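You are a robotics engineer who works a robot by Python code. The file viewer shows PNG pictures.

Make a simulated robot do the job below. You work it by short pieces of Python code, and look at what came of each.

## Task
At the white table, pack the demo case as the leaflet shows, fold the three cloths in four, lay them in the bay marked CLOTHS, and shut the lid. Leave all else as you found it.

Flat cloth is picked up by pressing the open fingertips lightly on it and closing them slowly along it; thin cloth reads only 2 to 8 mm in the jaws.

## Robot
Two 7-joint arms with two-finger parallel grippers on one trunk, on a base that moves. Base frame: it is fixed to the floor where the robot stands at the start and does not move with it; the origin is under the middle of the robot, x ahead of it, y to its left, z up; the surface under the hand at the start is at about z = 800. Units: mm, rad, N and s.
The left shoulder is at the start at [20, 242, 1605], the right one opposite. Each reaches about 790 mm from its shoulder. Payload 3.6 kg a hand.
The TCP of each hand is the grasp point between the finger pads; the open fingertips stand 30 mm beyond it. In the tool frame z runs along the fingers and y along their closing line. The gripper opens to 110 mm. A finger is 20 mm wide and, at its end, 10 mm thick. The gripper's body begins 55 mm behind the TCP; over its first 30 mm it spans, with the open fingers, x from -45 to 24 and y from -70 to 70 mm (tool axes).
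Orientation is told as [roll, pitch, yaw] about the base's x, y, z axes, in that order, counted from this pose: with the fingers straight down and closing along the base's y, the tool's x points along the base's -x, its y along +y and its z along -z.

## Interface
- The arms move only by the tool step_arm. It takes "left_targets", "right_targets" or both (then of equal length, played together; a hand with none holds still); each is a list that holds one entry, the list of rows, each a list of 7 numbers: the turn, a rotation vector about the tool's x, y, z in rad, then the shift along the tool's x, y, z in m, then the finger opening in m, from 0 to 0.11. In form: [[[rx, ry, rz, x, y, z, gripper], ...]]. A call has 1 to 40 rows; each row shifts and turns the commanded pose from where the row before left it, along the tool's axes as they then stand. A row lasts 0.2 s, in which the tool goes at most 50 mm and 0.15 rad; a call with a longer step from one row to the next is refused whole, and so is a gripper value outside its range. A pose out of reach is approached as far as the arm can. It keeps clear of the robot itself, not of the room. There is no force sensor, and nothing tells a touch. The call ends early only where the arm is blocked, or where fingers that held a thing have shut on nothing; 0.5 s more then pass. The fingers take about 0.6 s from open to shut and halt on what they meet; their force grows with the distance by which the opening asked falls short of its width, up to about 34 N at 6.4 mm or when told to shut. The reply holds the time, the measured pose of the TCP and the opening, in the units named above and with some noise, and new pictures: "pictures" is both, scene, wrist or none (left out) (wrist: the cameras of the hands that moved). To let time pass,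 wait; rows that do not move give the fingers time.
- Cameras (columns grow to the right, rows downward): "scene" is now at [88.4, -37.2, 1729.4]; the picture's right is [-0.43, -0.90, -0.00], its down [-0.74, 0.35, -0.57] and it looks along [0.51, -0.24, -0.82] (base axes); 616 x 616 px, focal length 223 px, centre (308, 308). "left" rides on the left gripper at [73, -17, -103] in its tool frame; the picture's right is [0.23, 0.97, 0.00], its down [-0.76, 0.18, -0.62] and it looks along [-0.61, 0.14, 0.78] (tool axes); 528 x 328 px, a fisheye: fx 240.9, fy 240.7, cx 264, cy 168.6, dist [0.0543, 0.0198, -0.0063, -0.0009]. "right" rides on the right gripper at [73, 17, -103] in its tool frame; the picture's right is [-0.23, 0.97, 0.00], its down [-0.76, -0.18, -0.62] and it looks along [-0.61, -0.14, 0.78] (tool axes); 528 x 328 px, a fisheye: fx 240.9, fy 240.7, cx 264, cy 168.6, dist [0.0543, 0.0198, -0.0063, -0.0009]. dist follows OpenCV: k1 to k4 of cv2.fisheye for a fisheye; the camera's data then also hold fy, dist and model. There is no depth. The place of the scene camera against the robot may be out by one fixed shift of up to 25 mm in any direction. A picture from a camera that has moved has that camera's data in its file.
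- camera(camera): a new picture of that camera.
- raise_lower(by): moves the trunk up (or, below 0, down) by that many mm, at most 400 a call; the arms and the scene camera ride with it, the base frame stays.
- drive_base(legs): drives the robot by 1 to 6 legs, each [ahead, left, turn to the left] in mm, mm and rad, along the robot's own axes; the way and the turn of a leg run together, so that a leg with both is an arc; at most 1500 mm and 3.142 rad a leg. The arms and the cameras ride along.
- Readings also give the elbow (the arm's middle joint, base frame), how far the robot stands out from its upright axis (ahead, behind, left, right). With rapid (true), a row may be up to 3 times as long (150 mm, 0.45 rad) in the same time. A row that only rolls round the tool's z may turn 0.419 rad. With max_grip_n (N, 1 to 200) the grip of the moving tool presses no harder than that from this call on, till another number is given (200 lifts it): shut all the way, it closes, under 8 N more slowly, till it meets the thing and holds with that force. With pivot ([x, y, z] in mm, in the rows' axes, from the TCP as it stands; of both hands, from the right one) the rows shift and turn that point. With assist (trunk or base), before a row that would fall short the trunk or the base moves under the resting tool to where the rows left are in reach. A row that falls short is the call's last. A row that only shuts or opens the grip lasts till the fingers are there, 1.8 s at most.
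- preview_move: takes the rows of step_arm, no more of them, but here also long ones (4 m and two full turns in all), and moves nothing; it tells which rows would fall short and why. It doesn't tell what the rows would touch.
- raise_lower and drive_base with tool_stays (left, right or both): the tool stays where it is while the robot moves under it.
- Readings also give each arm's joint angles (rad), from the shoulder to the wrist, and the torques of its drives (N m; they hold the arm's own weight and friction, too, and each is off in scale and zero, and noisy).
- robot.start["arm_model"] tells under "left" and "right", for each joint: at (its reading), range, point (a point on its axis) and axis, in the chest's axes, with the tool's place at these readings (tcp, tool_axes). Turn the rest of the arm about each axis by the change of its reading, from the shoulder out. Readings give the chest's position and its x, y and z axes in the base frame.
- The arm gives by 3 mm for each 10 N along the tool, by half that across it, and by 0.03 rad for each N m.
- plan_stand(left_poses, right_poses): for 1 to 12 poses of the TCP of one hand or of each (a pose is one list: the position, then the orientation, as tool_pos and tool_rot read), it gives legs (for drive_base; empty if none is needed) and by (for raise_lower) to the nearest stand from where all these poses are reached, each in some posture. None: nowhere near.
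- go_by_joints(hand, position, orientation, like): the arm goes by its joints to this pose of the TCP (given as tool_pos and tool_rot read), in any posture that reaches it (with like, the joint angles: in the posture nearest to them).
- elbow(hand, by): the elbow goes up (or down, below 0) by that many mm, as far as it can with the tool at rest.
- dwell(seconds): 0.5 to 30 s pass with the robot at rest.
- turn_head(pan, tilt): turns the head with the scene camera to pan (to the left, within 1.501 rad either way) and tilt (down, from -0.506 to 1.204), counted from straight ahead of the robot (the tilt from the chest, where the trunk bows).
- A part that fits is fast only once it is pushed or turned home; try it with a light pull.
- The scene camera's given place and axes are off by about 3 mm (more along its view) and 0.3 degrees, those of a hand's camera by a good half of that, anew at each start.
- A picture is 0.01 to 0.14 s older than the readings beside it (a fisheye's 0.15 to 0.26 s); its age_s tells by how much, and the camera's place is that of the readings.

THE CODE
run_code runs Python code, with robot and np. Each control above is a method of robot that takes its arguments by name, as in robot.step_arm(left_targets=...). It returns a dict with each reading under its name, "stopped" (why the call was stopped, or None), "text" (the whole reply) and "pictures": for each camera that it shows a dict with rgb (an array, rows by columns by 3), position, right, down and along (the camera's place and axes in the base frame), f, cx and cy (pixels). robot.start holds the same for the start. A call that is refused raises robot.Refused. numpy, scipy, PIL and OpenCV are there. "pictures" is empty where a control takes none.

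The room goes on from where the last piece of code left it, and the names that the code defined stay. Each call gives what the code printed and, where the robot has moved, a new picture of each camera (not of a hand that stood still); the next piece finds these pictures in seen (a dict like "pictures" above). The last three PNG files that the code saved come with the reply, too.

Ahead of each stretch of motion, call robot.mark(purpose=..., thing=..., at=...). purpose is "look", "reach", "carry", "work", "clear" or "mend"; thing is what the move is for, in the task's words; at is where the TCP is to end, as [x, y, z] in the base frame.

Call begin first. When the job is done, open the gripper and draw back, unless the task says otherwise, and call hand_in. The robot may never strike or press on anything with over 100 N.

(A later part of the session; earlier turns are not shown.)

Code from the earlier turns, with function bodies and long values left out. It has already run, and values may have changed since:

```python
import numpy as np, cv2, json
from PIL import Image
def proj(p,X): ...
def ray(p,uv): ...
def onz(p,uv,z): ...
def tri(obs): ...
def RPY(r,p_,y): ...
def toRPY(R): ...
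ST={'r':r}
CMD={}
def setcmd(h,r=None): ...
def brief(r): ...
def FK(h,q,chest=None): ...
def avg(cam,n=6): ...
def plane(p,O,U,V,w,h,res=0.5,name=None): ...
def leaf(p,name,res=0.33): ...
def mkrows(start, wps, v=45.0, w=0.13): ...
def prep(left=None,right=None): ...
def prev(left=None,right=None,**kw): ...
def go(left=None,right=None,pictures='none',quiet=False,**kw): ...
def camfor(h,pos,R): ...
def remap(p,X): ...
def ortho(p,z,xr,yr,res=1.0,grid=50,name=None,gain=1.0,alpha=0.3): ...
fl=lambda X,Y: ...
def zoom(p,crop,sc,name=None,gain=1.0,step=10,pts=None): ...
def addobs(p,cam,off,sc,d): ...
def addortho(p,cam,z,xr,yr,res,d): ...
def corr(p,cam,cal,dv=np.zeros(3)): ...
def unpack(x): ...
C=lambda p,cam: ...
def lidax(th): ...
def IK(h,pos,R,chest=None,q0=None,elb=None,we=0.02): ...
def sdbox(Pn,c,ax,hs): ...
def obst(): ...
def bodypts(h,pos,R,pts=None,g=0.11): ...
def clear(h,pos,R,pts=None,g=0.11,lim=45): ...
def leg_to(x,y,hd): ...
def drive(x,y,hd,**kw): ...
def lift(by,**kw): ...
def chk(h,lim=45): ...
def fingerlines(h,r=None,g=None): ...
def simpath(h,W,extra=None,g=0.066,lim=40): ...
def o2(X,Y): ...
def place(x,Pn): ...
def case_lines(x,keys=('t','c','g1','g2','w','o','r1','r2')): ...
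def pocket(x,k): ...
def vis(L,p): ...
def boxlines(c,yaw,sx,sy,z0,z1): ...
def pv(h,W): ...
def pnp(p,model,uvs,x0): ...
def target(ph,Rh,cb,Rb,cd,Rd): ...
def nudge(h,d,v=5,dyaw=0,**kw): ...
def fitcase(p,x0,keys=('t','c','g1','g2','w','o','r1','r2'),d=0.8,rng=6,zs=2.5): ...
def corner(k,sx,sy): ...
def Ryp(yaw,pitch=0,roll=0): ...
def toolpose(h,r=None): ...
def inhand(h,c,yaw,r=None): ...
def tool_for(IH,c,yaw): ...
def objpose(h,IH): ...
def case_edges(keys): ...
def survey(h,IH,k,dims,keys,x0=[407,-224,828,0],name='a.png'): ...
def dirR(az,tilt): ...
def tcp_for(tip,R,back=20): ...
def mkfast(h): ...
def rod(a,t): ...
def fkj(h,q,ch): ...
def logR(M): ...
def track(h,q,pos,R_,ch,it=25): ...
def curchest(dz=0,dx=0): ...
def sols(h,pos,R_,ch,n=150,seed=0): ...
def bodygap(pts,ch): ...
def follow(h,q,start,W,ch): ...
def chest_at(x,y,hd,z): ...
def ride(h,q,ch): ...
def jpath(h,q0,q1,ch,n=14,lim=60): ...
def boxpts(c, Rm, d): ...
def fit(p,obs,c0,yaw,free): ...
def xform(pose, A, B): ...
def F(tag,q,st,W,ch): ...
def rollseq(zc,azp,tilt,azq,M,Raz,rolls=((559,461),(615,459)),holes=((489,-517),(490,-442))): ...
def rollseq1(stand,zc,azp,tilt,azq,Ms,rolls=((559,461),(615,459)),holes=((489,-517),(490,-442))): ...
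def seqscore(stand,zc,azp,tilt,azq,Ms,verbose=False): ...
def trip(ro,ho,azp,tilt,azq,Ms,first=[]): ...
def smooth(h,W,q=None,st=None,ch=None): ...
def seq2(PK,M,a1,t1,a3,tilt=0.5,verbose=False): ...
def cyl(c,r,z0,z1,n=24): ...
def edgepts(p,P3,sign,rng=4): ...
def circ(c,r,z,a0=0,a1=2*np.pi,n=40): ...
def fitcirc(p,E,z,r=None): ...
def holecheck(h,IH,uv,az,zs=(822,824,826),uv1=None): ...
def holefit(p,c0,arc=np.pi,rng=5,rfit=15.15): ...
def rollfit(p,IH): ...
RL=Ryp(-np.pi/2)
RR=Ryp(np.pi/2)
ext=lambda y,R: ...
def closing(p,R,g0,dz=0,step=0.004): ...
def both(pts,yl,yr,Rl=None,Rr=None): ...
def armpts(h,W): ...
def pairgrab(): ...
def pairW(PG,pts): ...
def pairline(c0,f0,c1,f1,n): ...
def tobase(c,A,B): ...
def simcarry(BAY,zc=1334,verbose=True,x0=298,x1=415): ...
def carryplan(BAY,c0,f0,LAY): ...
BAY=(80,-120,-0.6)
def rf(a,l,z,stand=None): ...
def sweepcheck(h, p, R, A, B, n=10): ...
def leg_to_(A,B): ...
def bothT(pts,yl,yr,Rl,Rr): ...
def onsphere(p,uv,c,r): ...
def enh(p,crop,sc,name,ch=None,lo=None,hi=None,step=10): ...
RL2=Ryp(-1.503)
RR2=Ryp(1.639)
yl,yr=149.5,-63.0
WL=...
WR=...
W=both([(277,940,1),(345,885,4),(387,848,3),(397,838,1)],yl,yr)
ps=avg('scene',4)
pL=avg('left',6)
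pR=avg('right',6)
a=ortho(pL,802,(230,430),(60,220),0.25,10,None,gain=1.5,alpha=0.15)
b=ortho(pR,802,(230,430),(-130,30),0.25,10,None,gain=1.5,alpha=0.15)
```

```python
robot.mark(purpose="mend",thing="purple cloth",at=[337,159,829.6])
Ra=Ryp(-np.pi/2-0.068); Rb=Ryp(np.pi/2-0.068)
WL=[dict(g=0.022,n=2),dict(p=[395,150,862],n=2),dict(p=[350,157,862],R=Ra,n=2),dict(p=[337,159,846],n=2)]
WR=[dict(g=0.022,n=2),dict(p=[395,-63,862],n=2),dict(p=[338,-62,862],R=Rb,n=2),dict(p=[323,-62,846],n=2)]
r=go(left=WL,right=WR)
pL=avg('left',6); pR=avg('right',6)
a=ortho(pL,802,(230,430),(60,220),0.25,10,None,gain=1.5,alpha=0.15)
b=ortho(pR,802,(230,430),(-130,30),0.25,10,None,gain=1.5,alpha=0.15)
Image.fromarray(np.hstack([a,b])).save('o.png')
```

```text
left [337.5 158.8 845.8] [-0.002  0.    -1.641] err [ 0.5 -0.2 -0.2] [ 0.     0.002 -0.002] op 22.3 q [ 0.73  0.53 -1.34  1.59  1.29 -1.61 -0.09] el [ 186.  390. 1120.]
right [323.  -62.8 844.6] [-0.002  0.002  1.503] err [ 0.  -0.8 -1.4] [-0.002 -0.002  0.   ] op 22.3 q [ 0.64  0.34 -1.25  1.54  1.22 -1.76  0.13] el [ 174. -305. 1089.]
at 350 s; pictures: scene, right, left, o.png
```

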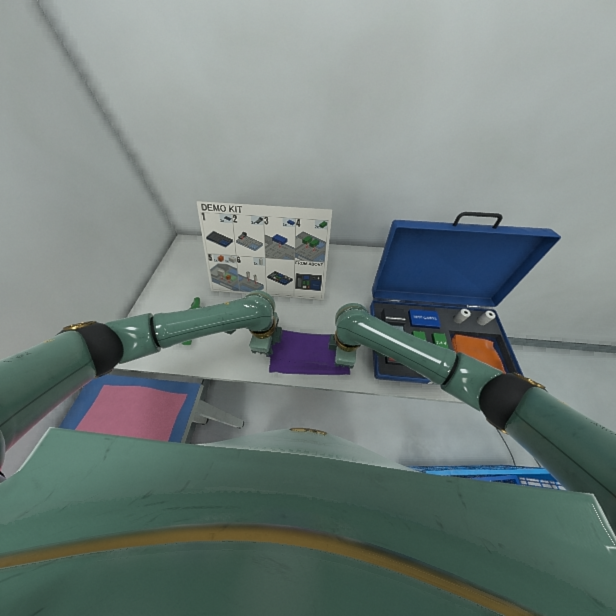

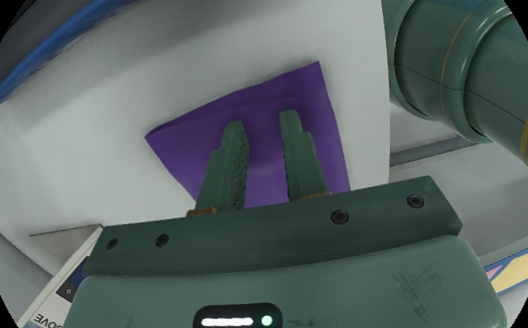

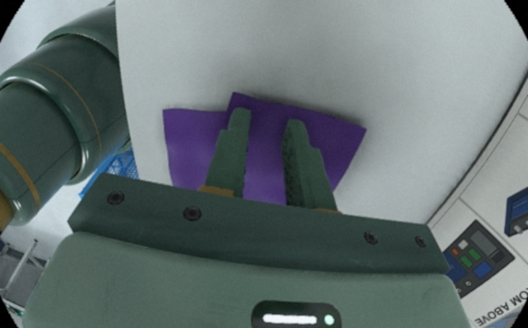

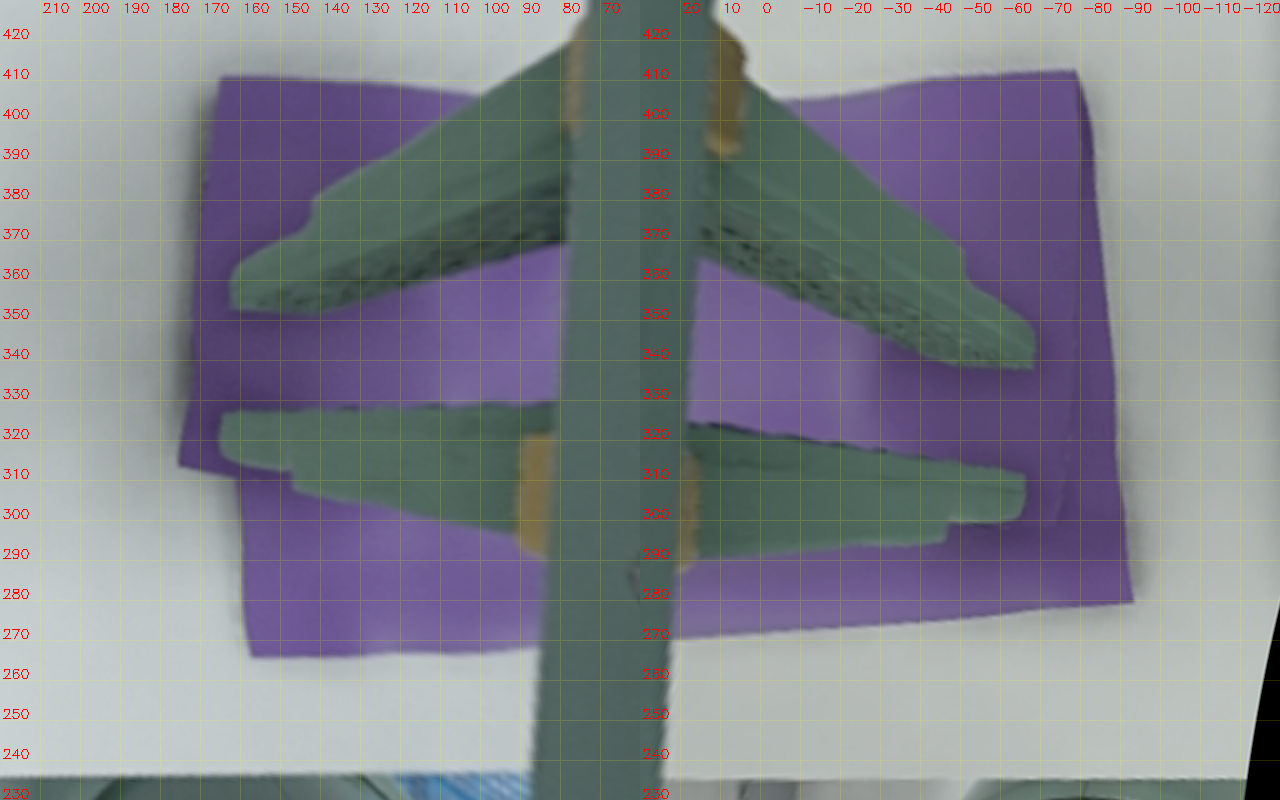

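```python
print(CMD['left'][0],CMD['right'][0])
robot.mark(purpose="mend",thing="purple cloth",at=[297,141,829.6])
l0=np.array([337,159,829.6]); r0=np.array([323,-62,829.3])
l1=l0+[-40,-18,0]; r1=r0+[-11,-19,0]
Ra1=Ryp(-np.pi/2+0.056); Rb1=Ryp(np.pi/2+0.056)
WL=[dict(p=l0+[0,0,4],n=1),dict(p=l0,n=2),dict(p=(l0+l1)/2,R=Ryp(-np.pi/2-0.006),n=4)]
WR=[dict(p=r0+[0,0,4],n=1),dict(p=r0,n=2),dict(p=(r0+r1)/2,R=Ryp(np.pi/2-0.006),n=4)]
r=go(left=WL,right=WR)
def two(xr=(230,430),yl_=(60,220),yr_=(-130,30),z=802,name='o.png'):
    global pL,pR
    pL=avg('left',6); pR=avg('right',6)
    a=ortho(pL,z,xr,yl_,0.25,10,None,gain=1.5,alpha=0.15)
    b=ortho(pR,z,xr,yr_,0.25,10,None,gain=1.5,alpha=0.15)
    Image.fromarray(np.hstack([a,b])).save(name)
two()
```

```text
[337. 159. 846.] [323. -62. 846.]
left [319.  149.9 831.3] [ 0.005  0.002 -1.574] err [ 2.  -0.1  1.7] [ 0.002 -0.005  0.003] op 22.1 q [ 0.69  0.52 -1.35  1.61  1.22 -1.59  0.  ] el [ 177.  386. 1110.]
right [318.9 -69.7 830.7] [-0.003 -0.003  1.564] err [1.4 1.8 1.4] [ 0.003 -0.003 -0.001] op 22.3 q [ 0.63  0.36 -1.26  1.52  1.18 -1.7   0.03] el [ 168. -310. 1087.]
at 352 s; pictures: scene, right, left, o.png
```

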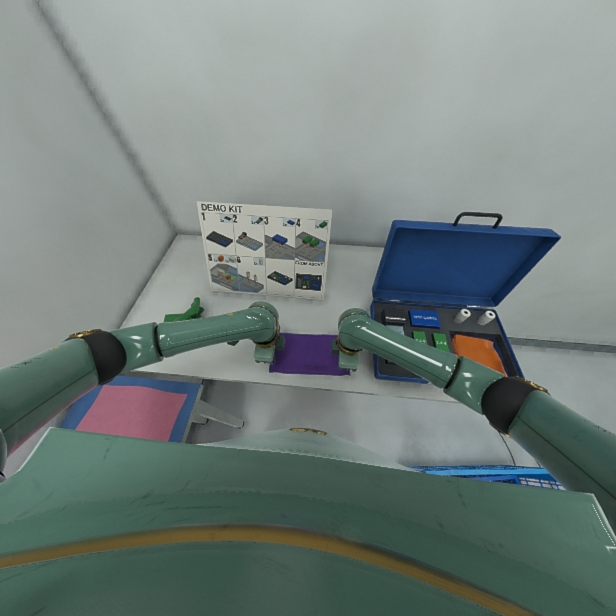

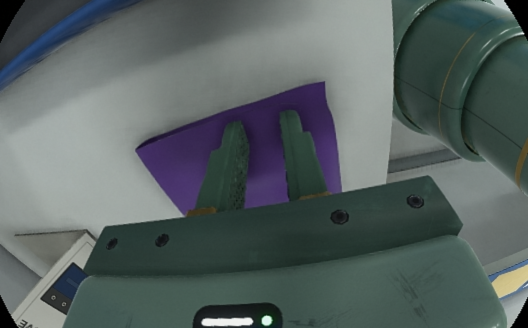

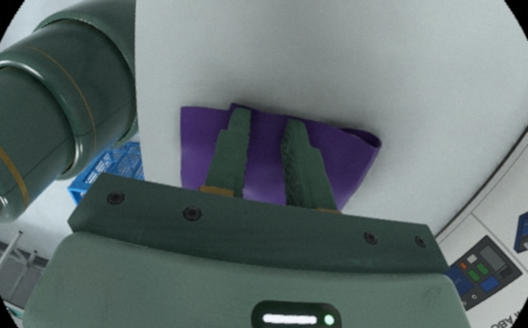

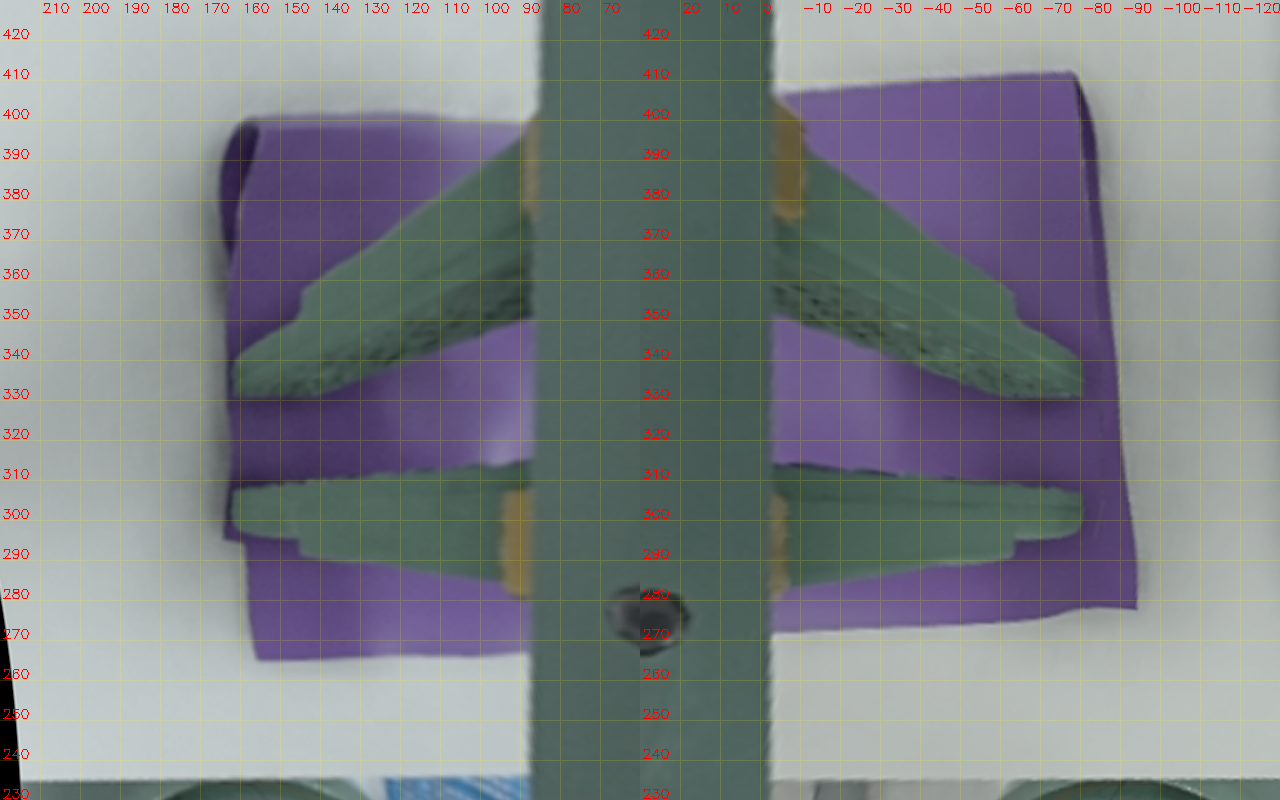

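```python
l1=np.array([296.5,141.5,829.6]); r1=np.array([311.5,-81,829.3])
r=go(left=[dict(p=l1,R=Ra1,n=4)],right=[dict(p=r1,R=Rb1,n=4)])
two()
```

```text
left [297.9 141.1 831.4] [ 0.007  0.    -1.517] err [ 1.4 -0.4  1.8] [ 0.    -0.007 -0.002] op 22.1 q [ 0.65  0.52 -1.36  1.67  1.19 -1.62  0.13] el [ 169.  387. 1105.]
right [312.9 -79.6 830.8] [ 0.    -0.006  1.63 ] err [1.4 1.4 1.5] [0.006 0.    0.003] op 22.3 q [ 0.62  0.39 -1.27  1.56  1.19 -1.69 -0.03] el [ 165. -321. 1089.]
at 353 s; pictures: scene, right, left, o.png
```

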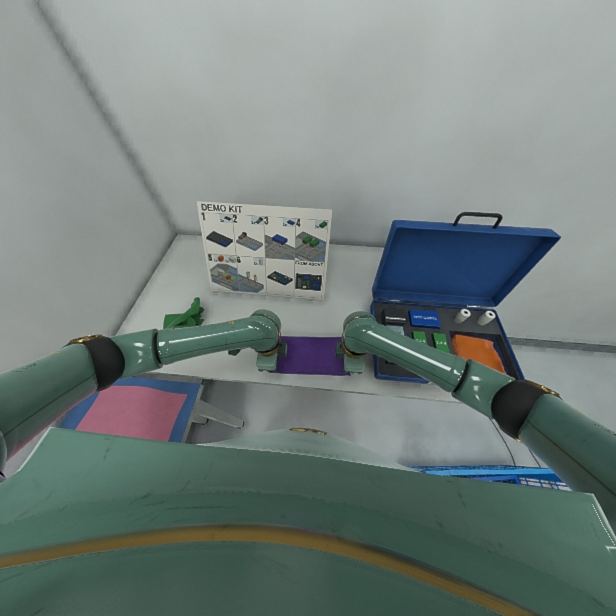

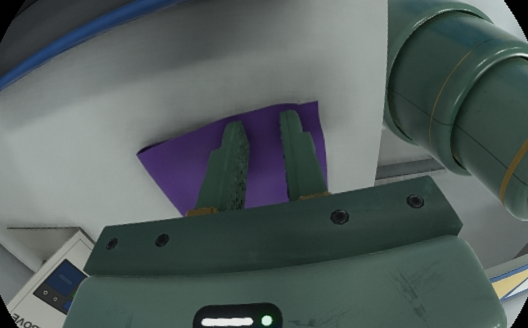

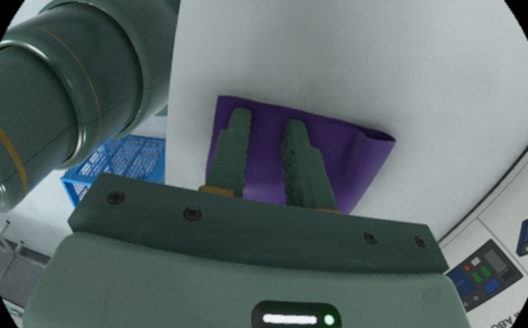

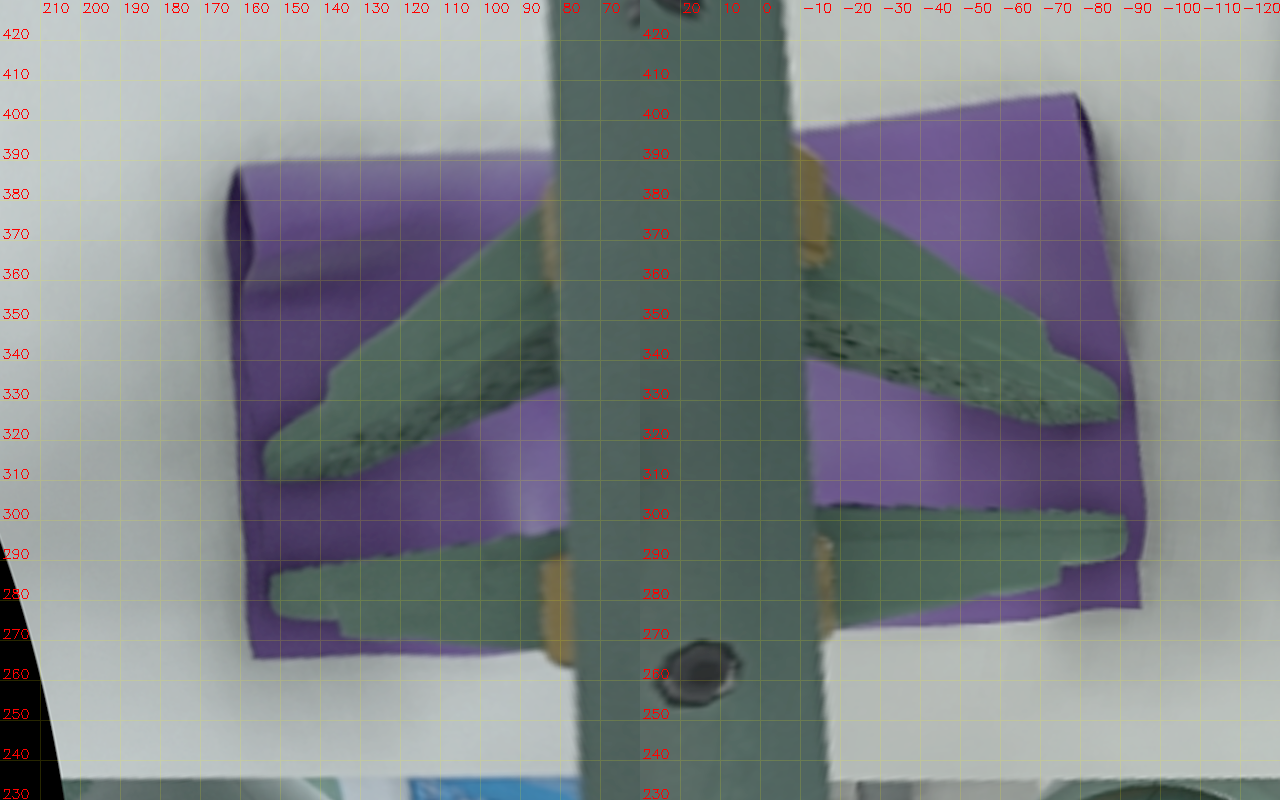

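```python
RLp=Ryp(0.052,-0.47); RRp=Ryp(np.pi+0.052)
WL=[dict(p=[297,141,862],n=2),dict(p=[285,90,885],R=Ryp(-0.75,-0.2),g=0.043,n=6),dict(p=[258,32,862],R=RLp,n=6)]
WR=[dict(p=[313,-80,862],n=2),dict(p=[372,-35,885],R=Ryp(2.4),g=0.043,n=6),dict(p=[387,38,862],R=RRp,n=6)]
print(prev(left=WL,right=WR)['text'])
```

```text
14 rows: every row is in reach
every row is in reach
at 353 s; pictures: scene
```

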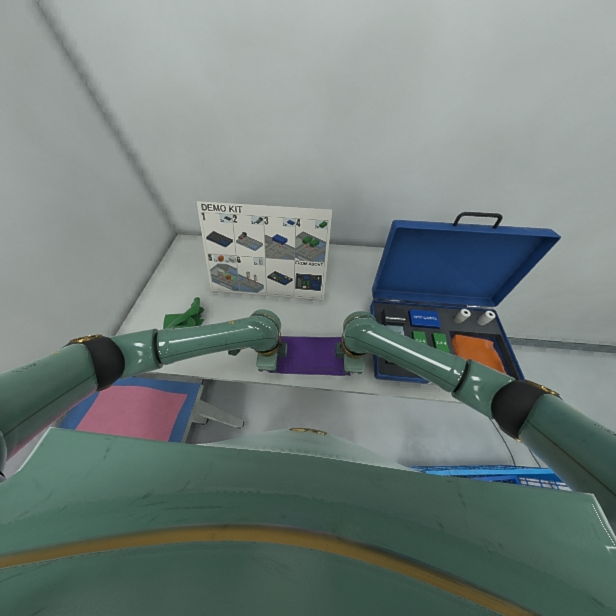

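```python
print(smooth('left',WL)); print(smooth('right',WR))
print(clear('right',np.array([387,38,829.]),RRp,g=0.043,lim=80))
print(clear('left',np.array([267,32,829.]),RLp,g=0.043,lim=80))
WL2=WL+[dict(p=[267,32,829],n=2)]; WR2=WR+[dict(p=[387,38,829],n=2)]
print(prev(left=WL2,right=WR2)['text'])
```

```text
(np.float64(0.15), np.float64(0.6), 0.0, np.float64(4.3), array([ 0.25,  0.22, -1.22,  1.8 ,  0.4 , -1.86,  1.87]), -26)
(np.float64(0.16), np.float64(0.39), 0.3, np.float64(3.9), array([ 0.88, -0.02, -1.38,  1.04,  1.33, -1.63, -1.65]), 47)
[(-1, 'fing', 'table')]
[(-2, 'fing', 'table'), (68, 'body', 'table')]
16 rows: every row is in reach
every row is in reach
at 353 s; pictures: scene
```

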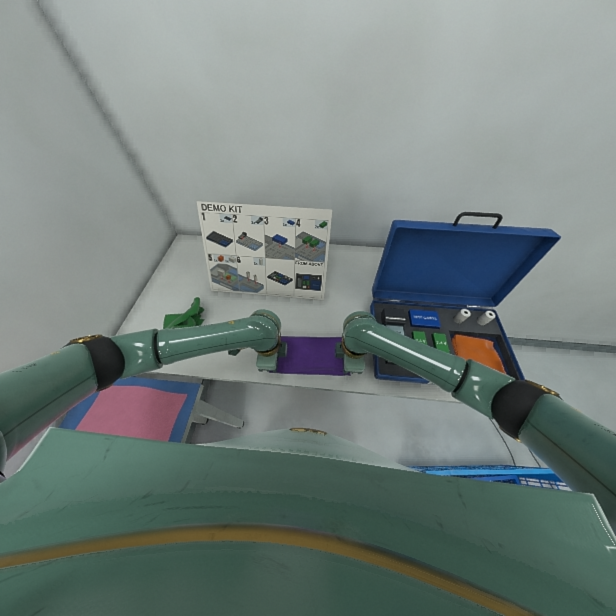

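```python
robot.mark(purpose="reach",thing="purple cloth",at=[268,32,829])
WL=[dict(p=[298,141,862],n=2),dict(p=[290,90,880],R=Ryp(-0.75,-0.2),g=0.043,n=6),dict(p=[268,32,852],R=RLp,n=6)]
WR=[dict(p=[313,-80,862],n=2),dict(p=[372,-35,880],R=Ryp(2.4),g=0.043,n=6),dict(p=[387,38,852],R=RRp,n=6)]
r=go(left=WL,right=WR)
pL=avg('left',8); pR=avg('right',8)
a=ortho(pL,802,(230,430),(-120,190),0.25,10,None,gain=1.5,alpha=0.15)
b=ortho(pR,804,(330,430),(-120,190),0.25,10,None,gain=1.5,alpha=0.15)
Image.fromarray(np.vstack([b,a])).save('o.png')
```

```text
left [268.2  31.5 851.8] [ 0.    -0.473  0.054] err [ 0.2 -0.5 -0.2] [ 0.    -0.003  0.002] op 43.2 q [ 0.25  0.21 -1.2   1.75  0.38 -1.8   1.84] el [  74.  295. 1033.]
right [387.5  38.4 850.5] [ 0.003 -0.002 -3.086] err [ 0.5  0.4 -1.5] [-0.003  0.002  0.004] op 43.2 q [ 0.88 -0.04 -1.39  0.99  1.31 -1.59 -1.69] el [ 229. -187. 1129.]
at 356 s; pictures: scene, right, left, o.png
```

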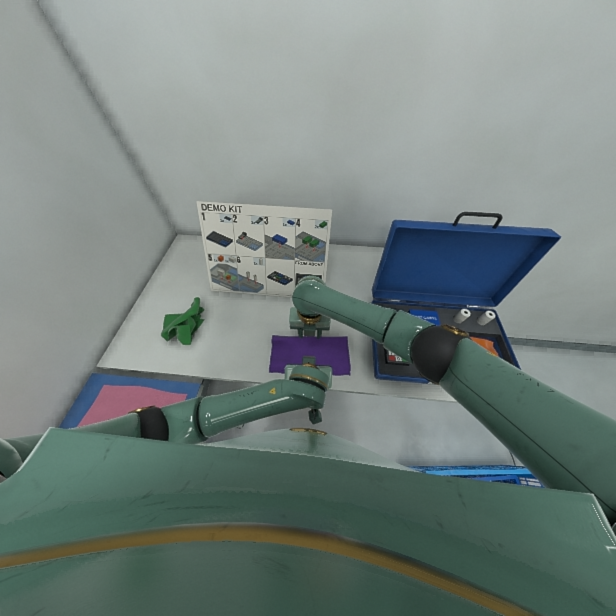

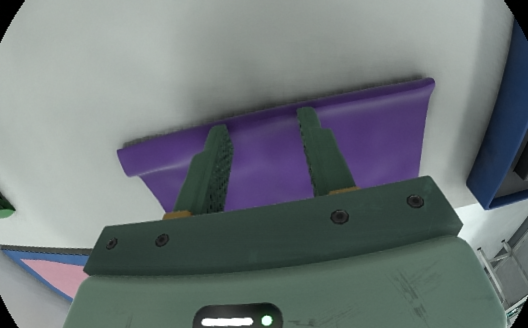

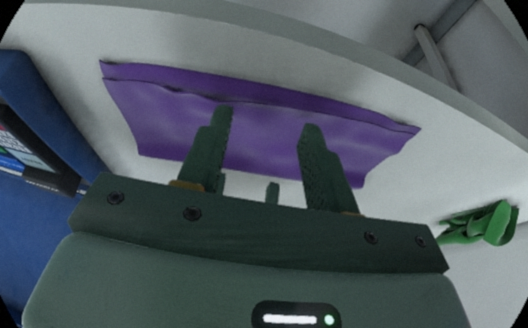

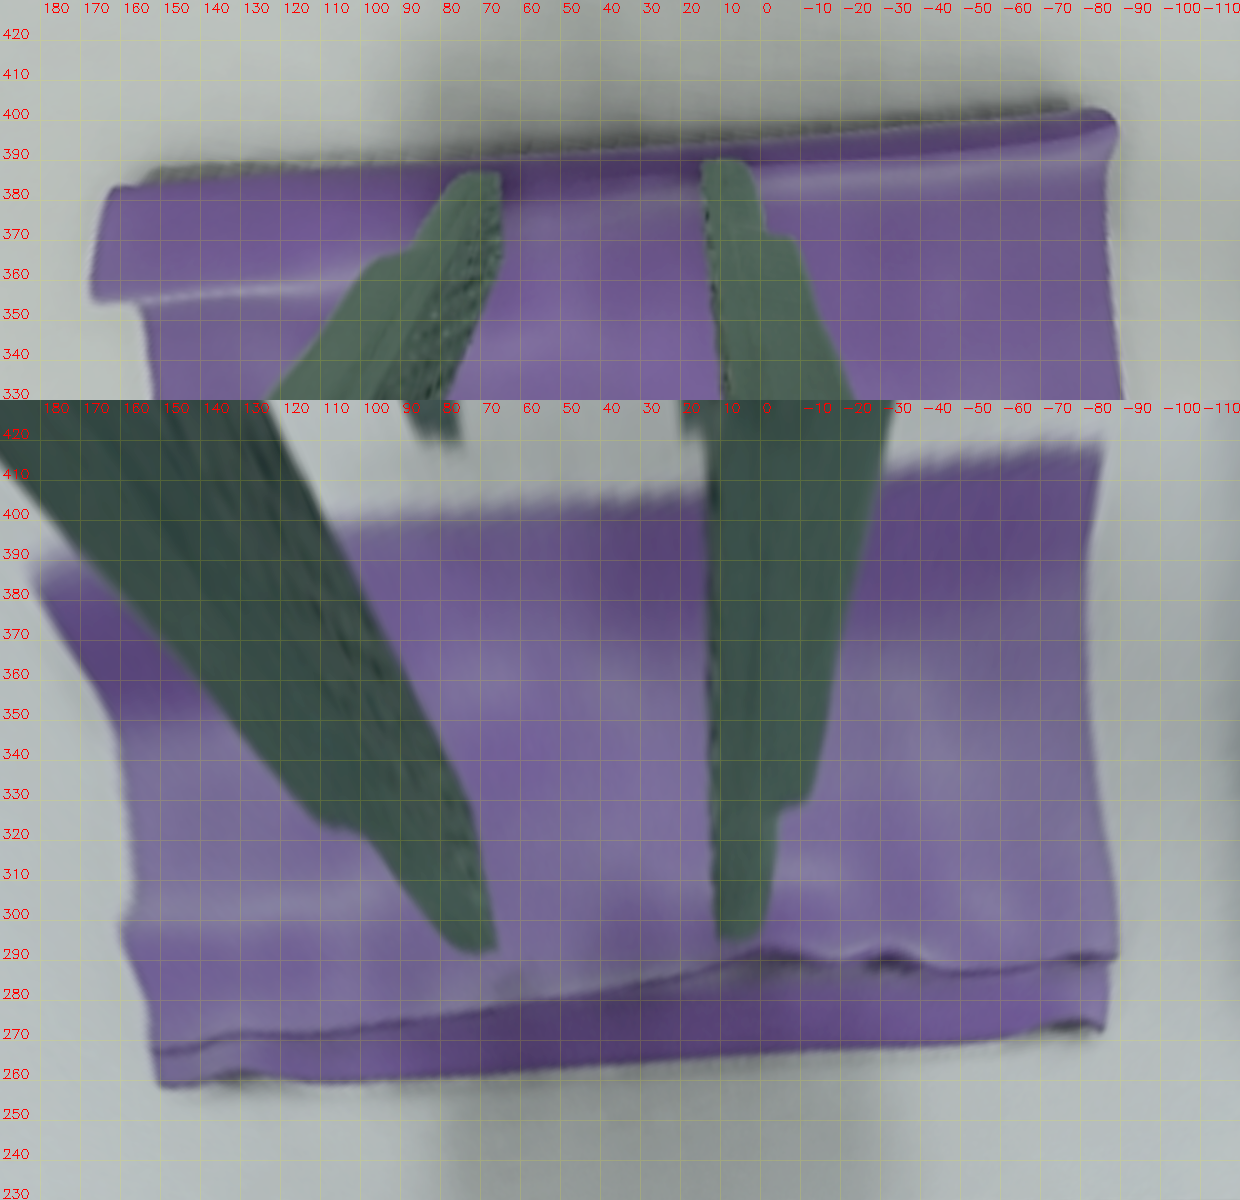

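```python
RLp=Ryp(0.12,-0.47); RRp=Ryp(np.pi+0.06)
r=go(left=[dict(p=[271.5,32.5,834],R=RLp,n=3)],right=[dict(p=[383.5,34.5,838],R=RRp,n=3)])
pL=avg('left',8); pR=avg('right',8)
a=ortho(pL,801,(220,330),(-120,190),0.25,10,None,gain=1.5,alpha=0.15)
b=ortho(pR,804,(330,430),(-120,190),0.25,10,None,gain=1.5,alpha=0.15)
Image.fromarray(np.vstack([b,a])).save('o.png')
```

```text
left [271.   31.7 834. ] [ 0.002 -0.473  0.115] err [-0.5 -0.8  0. ] [ 0.002 -0.003 -0.004] op 43.2 q [ 0.25  0.18 -1.19  1.67  0.33 -1.75  1.88] el [  73.  287. 1031.]
right [384.2  33.9 838.2] [ 0.003 -0.002 -3.081] err [ 0.7 -0.6  0.2] [-0.003  0.002  0.001] op 43.2 q [ 0.86 -0.04 -1.4   0.96  1.28 -1.55 -1.72] el [ 226. -187. 1125.]
at 358 s; pictures: scene, right, left, o.png
```

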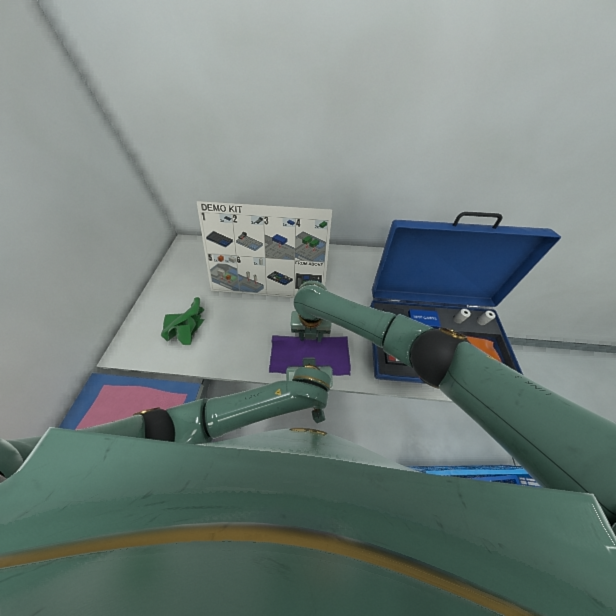

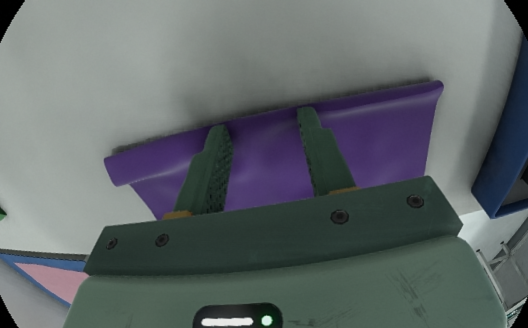

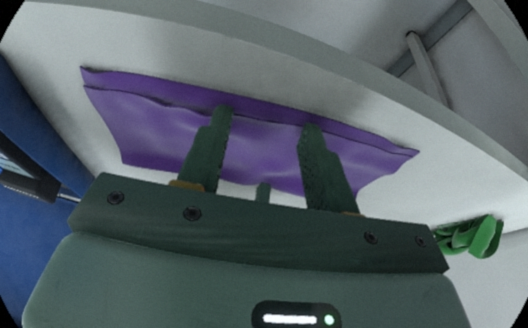

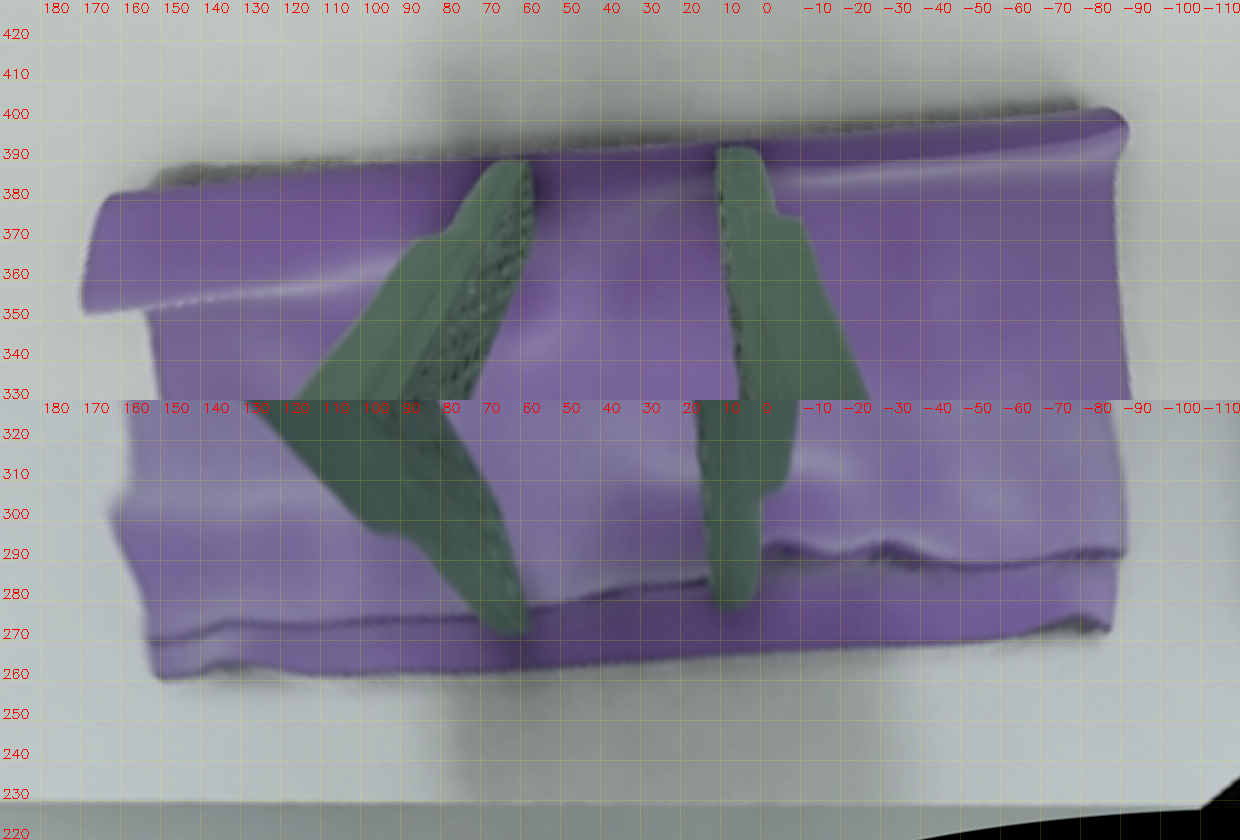

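```python
robot.mark(purpose="work",thing="purple cloth",at=[273.5,30,828.3])
pl=[273.5,30.0,828.4]; pr=[383.5,34,828.8]
r=go(left=[dict(p=pl,n=3)],right=[dict(p=pr,n=3)])
r=go(left=closing(pl,RLp,0.043),right=closing(pr,RRp,0.043))
pL=avg('left',6); pR=avg('right',6)
a=zoom(pL,(60,40,460,240),3,None,gain=1.6,step=0); b=zoom(pR,(60,40,460,240),3,None,gain=1.6,step=0)
Image.fromarray(np.vstack([b,a])).save('o.png')
```

```text
left [272.3  30.3 830.9] [ 0.007 -0.475  0.114] err [-1.2  0.3  2.5] [ 0.007 -0.004 -0.003] op 43.2 q [ 0.25  0.17 -1.2   1.64  0.33 -1.74  1.88] el [  74.  284. 1032.]
right [383.9  34.4 830.4] [ 0.     0.    -3.077] err [0.4 0.4 1.6] [-0.    -0.     0.005] op 43.2 q [ 0.85 -0.05 -1.4   0.92  1.27 -1.52 -1.75] el [ 224. -183. 1123.]
left [273.   29.6 830.8] [ 0.007 -0.482  0.117] err [-0.5 -0.4  2.4] [ 0.008 -0.011  0.   ] op 6.4 q [ 0.25  0.17 -1.19  1.64  0.32 -1.74  1.88] el [  74.  283. 1031.]
right [384.3  34.3 830.4] [ 0.002  0.002 -3.08 ] err [0.8 0.3 1.6] [-0.002 -0.002  0.002] op 8.5 q [ 0.85 -0.05 -1.4   0.92  1.27 -1.52 -1.75] el [ 224. -183. 1123.]
at 367 s; pictures: scene, right, left, o.png
```

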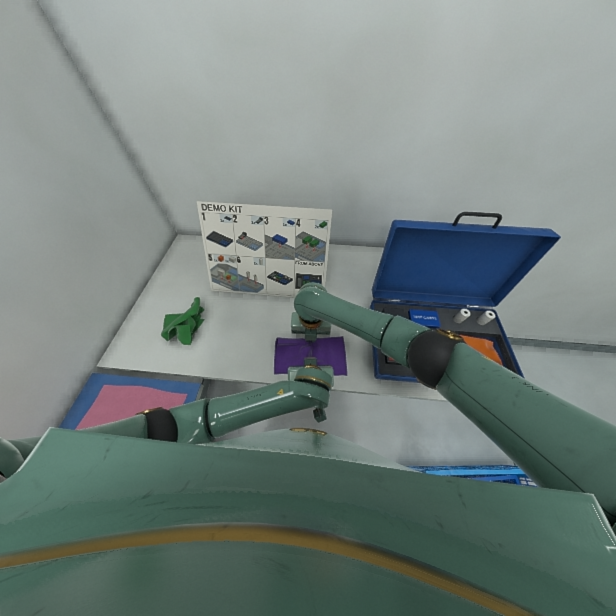

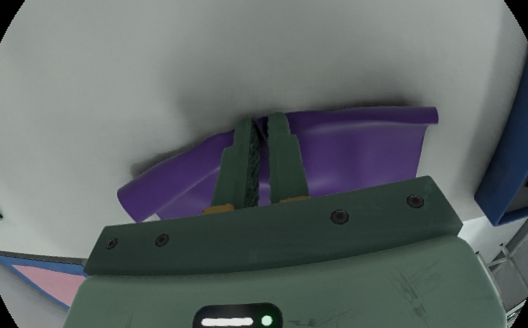

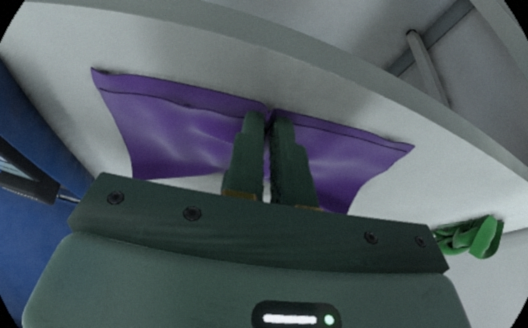

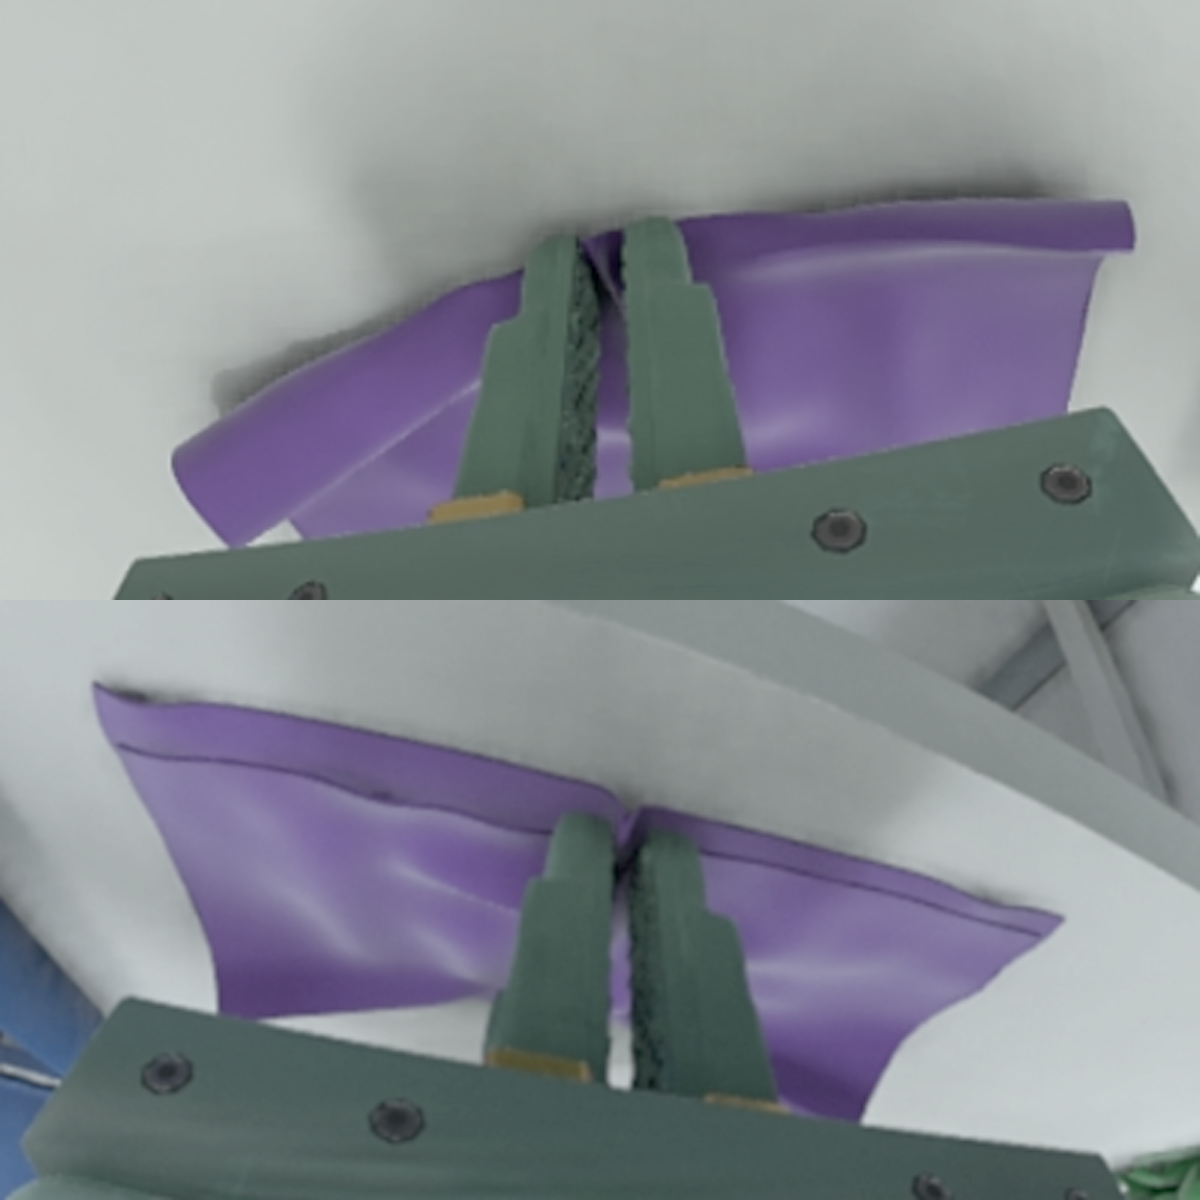

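```python
PG,cp,php=pairgrab(); php%=2*np.pi; print(cp,php)
robot.mark(purpose="work",thing="purple cloth",at=(CMD['left'][0]+[15,-5,150]).round().tolist())
r=go(**pairW(PG,[(cp+[0,0,8],php,2),(cp+[3,0,45],php,3)]))
pL=avg('left',6); pR=avg('right',6)
a=zoom(pL,(60,40,460,240),3,None,gain=1.6,step=0); b=zoom(pR,(60,40,460,240),3,None,gain=1.6,step=0)
Image.fromarray(np.vstack([b,a])).save('o.png')
```

```text
[334.5699971   32.73191623 803.06382811] 3.167503136057986
left [276.6  29.8 873.3] [ 0.002 -0.475  0.118] err [ 0.1 -0.2 -0.1] [ 0.002 -0.005 -0.001] op 4.6 q [ 0.23  0.16 -1.13  1.79  0.4  -1.91  1.87] el [  70.  282. 1030.]
right [386.6  33.1 872.3] [ 0.    -0.002 -3.082] err [ 0.1 -0.9 -1.5] [-0.     0.002 -0.   ] op 1.8 q [ 0.89  0.01 -1.37  1.11  1.35 -1.68 -1.62] el [ 234. -204. 1131.]
at 369 s; pictures: scene, right, left, o.png
```

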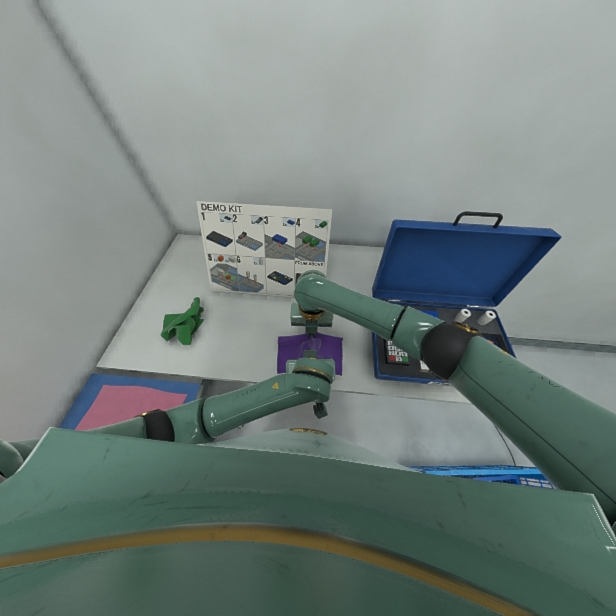

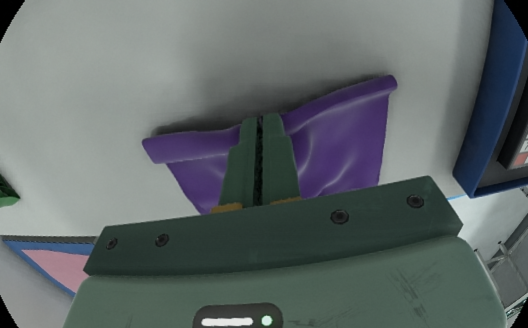

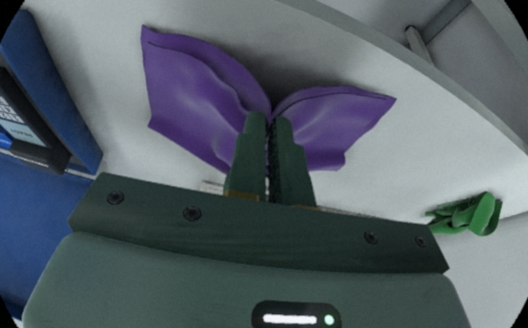

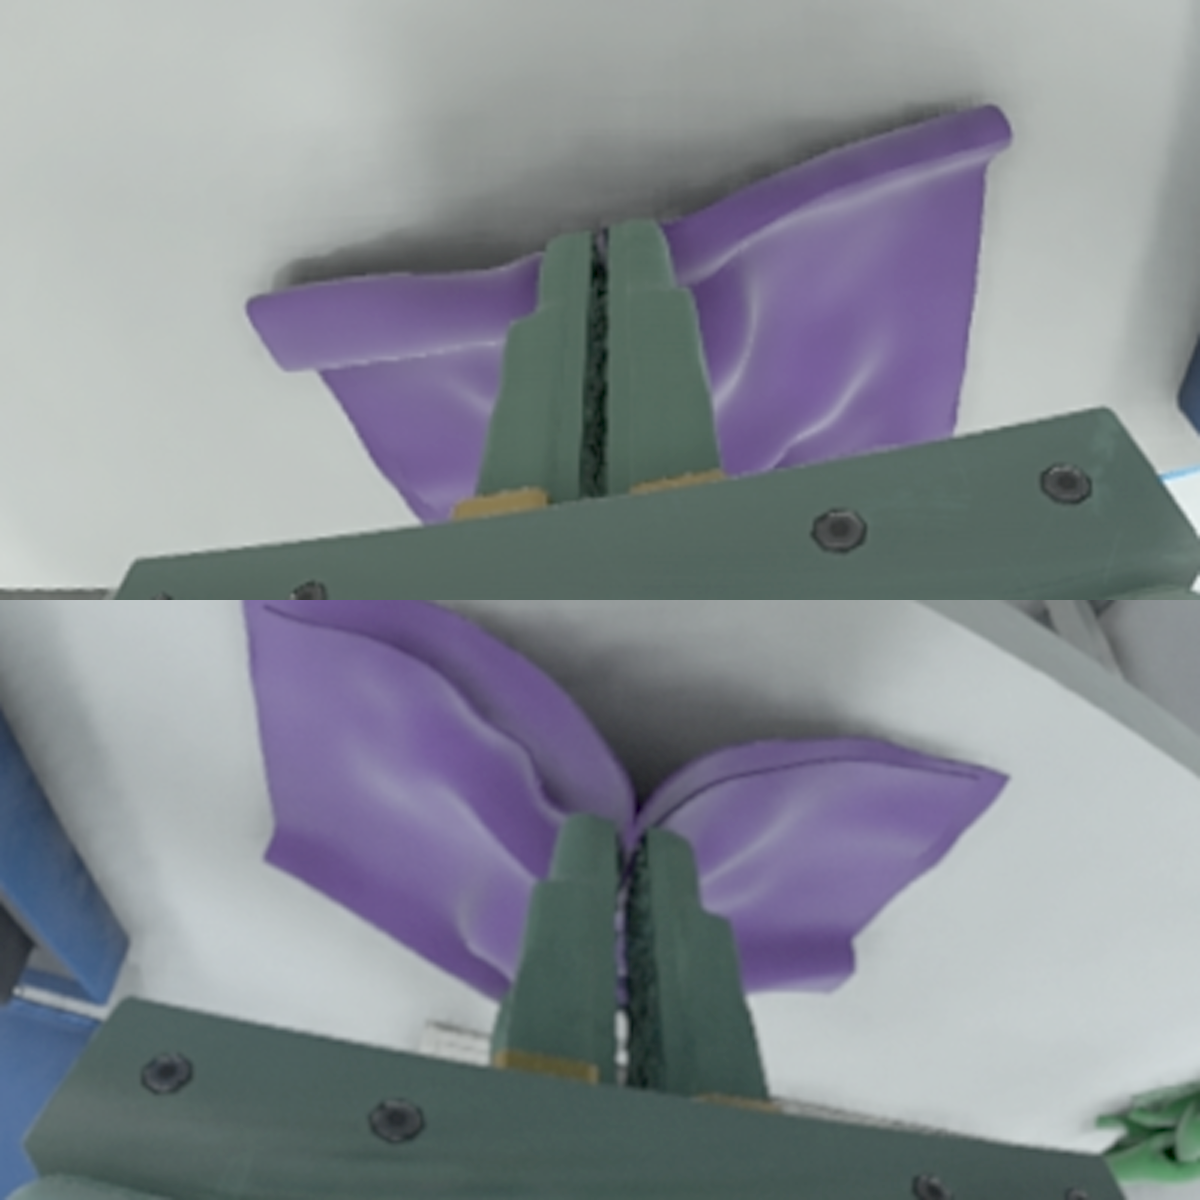

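```python
cur=ST['r']['robot x, y, heading']; print(cur)
cM=np.array(tobase([280,-482,1008],BAY,cur)); fM=np.pi/2+cur[2]-BAY[2]; print(cM,fM)
c1=cp+[15,-5,150]; cV=np.array([cur[0]+385,cur[1]-20,1000.])
pts=[(c1,php,4)]+pairline(c1,php,cV,2.7,4)+pairline(cV,2.7,cM,fM,6)
W=pairW(PG,pts)
print(prev(**W)['text'])
print(smooth('left',W['left']),smooth('right',W['right']))
for h in ('left','right'):
    print(h); sweepcheck(h,W[h][-1]['p'],W[h][-1]['R'],cur,BAY)
```

```text
[-40.7, 19.1, -0.006]
[ 327.64599666 -168.95644564 1008.        ] 2.1647963267948964
14 rows: every row is in reach
every row is in reach
(np.float64(0.12), np.float64(0.28), 0.0, np.float64(4.3), array([ 0.56, -0.12, -1.09,  1.83,  0.99, -2.09,  1.08]), -36) (np.float64(0.15), np.float64(0.44), 0.0, np.float64(4.3), array([ 1.06,  0.87, -1.24,  1.99,  1.85, -1.97, -0.5 ]), 59)
left
right
at 369 s; pictures: scene
```

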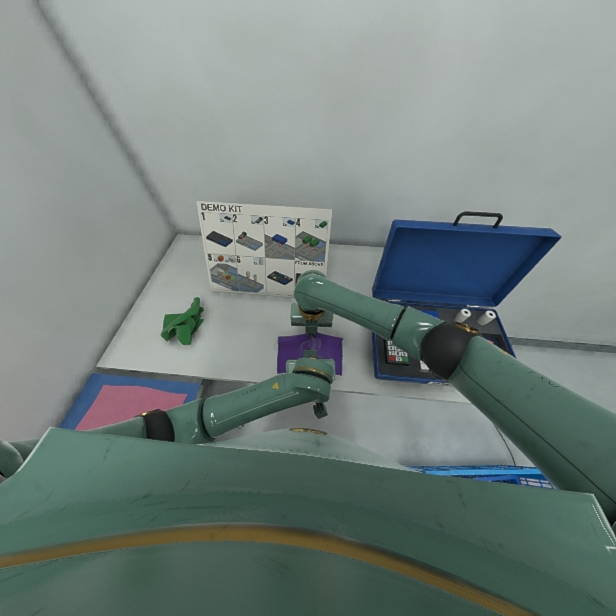

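```python
for h in ('left','right'): print(h,sweepcheck(h,W[h][-1]['p'],W[h][-1]['R'],cur,BAY))
robot.mark(purpose="carry",thing="purple cloth",at=[405,-425,860])
r=go(**W)
pL=avg('left',6); pR=avg('right',6)
a=zoom(pL,(60,0,460,240),2.5,None,gain=1.6,step=0); b=zoom(pR,(60,0,460,240),2.5,None,gain=1.6,step=0)
Image.fromarray(np.vstack([b,a])).save('o.png')
```

```text
left []
right []
left [ 292.7 -119.  1033.1] [-0.002 -0.473 -0.878] err [ 0.2 -0.1 -0.2] [-0.003 -0.001  0.004] op 4.4 q [ 0.55 -0.12 -1.09  1.83  0.98 -2.09  1.08] el [ 159.  193. 1071.]
right [ 354.9 -209.3 1032.2] [-0.002  0.002  2.206] err [-0.1  0.2 -1.5] [-0.    -0.003  0.007] op 1.8 q [ 1.06  0.87 -1.26  2.    1.84 -1.95 -0.51] el [ 188. -448. 1224.]
at 374 s; pictures: scene, right, left, o.png
```

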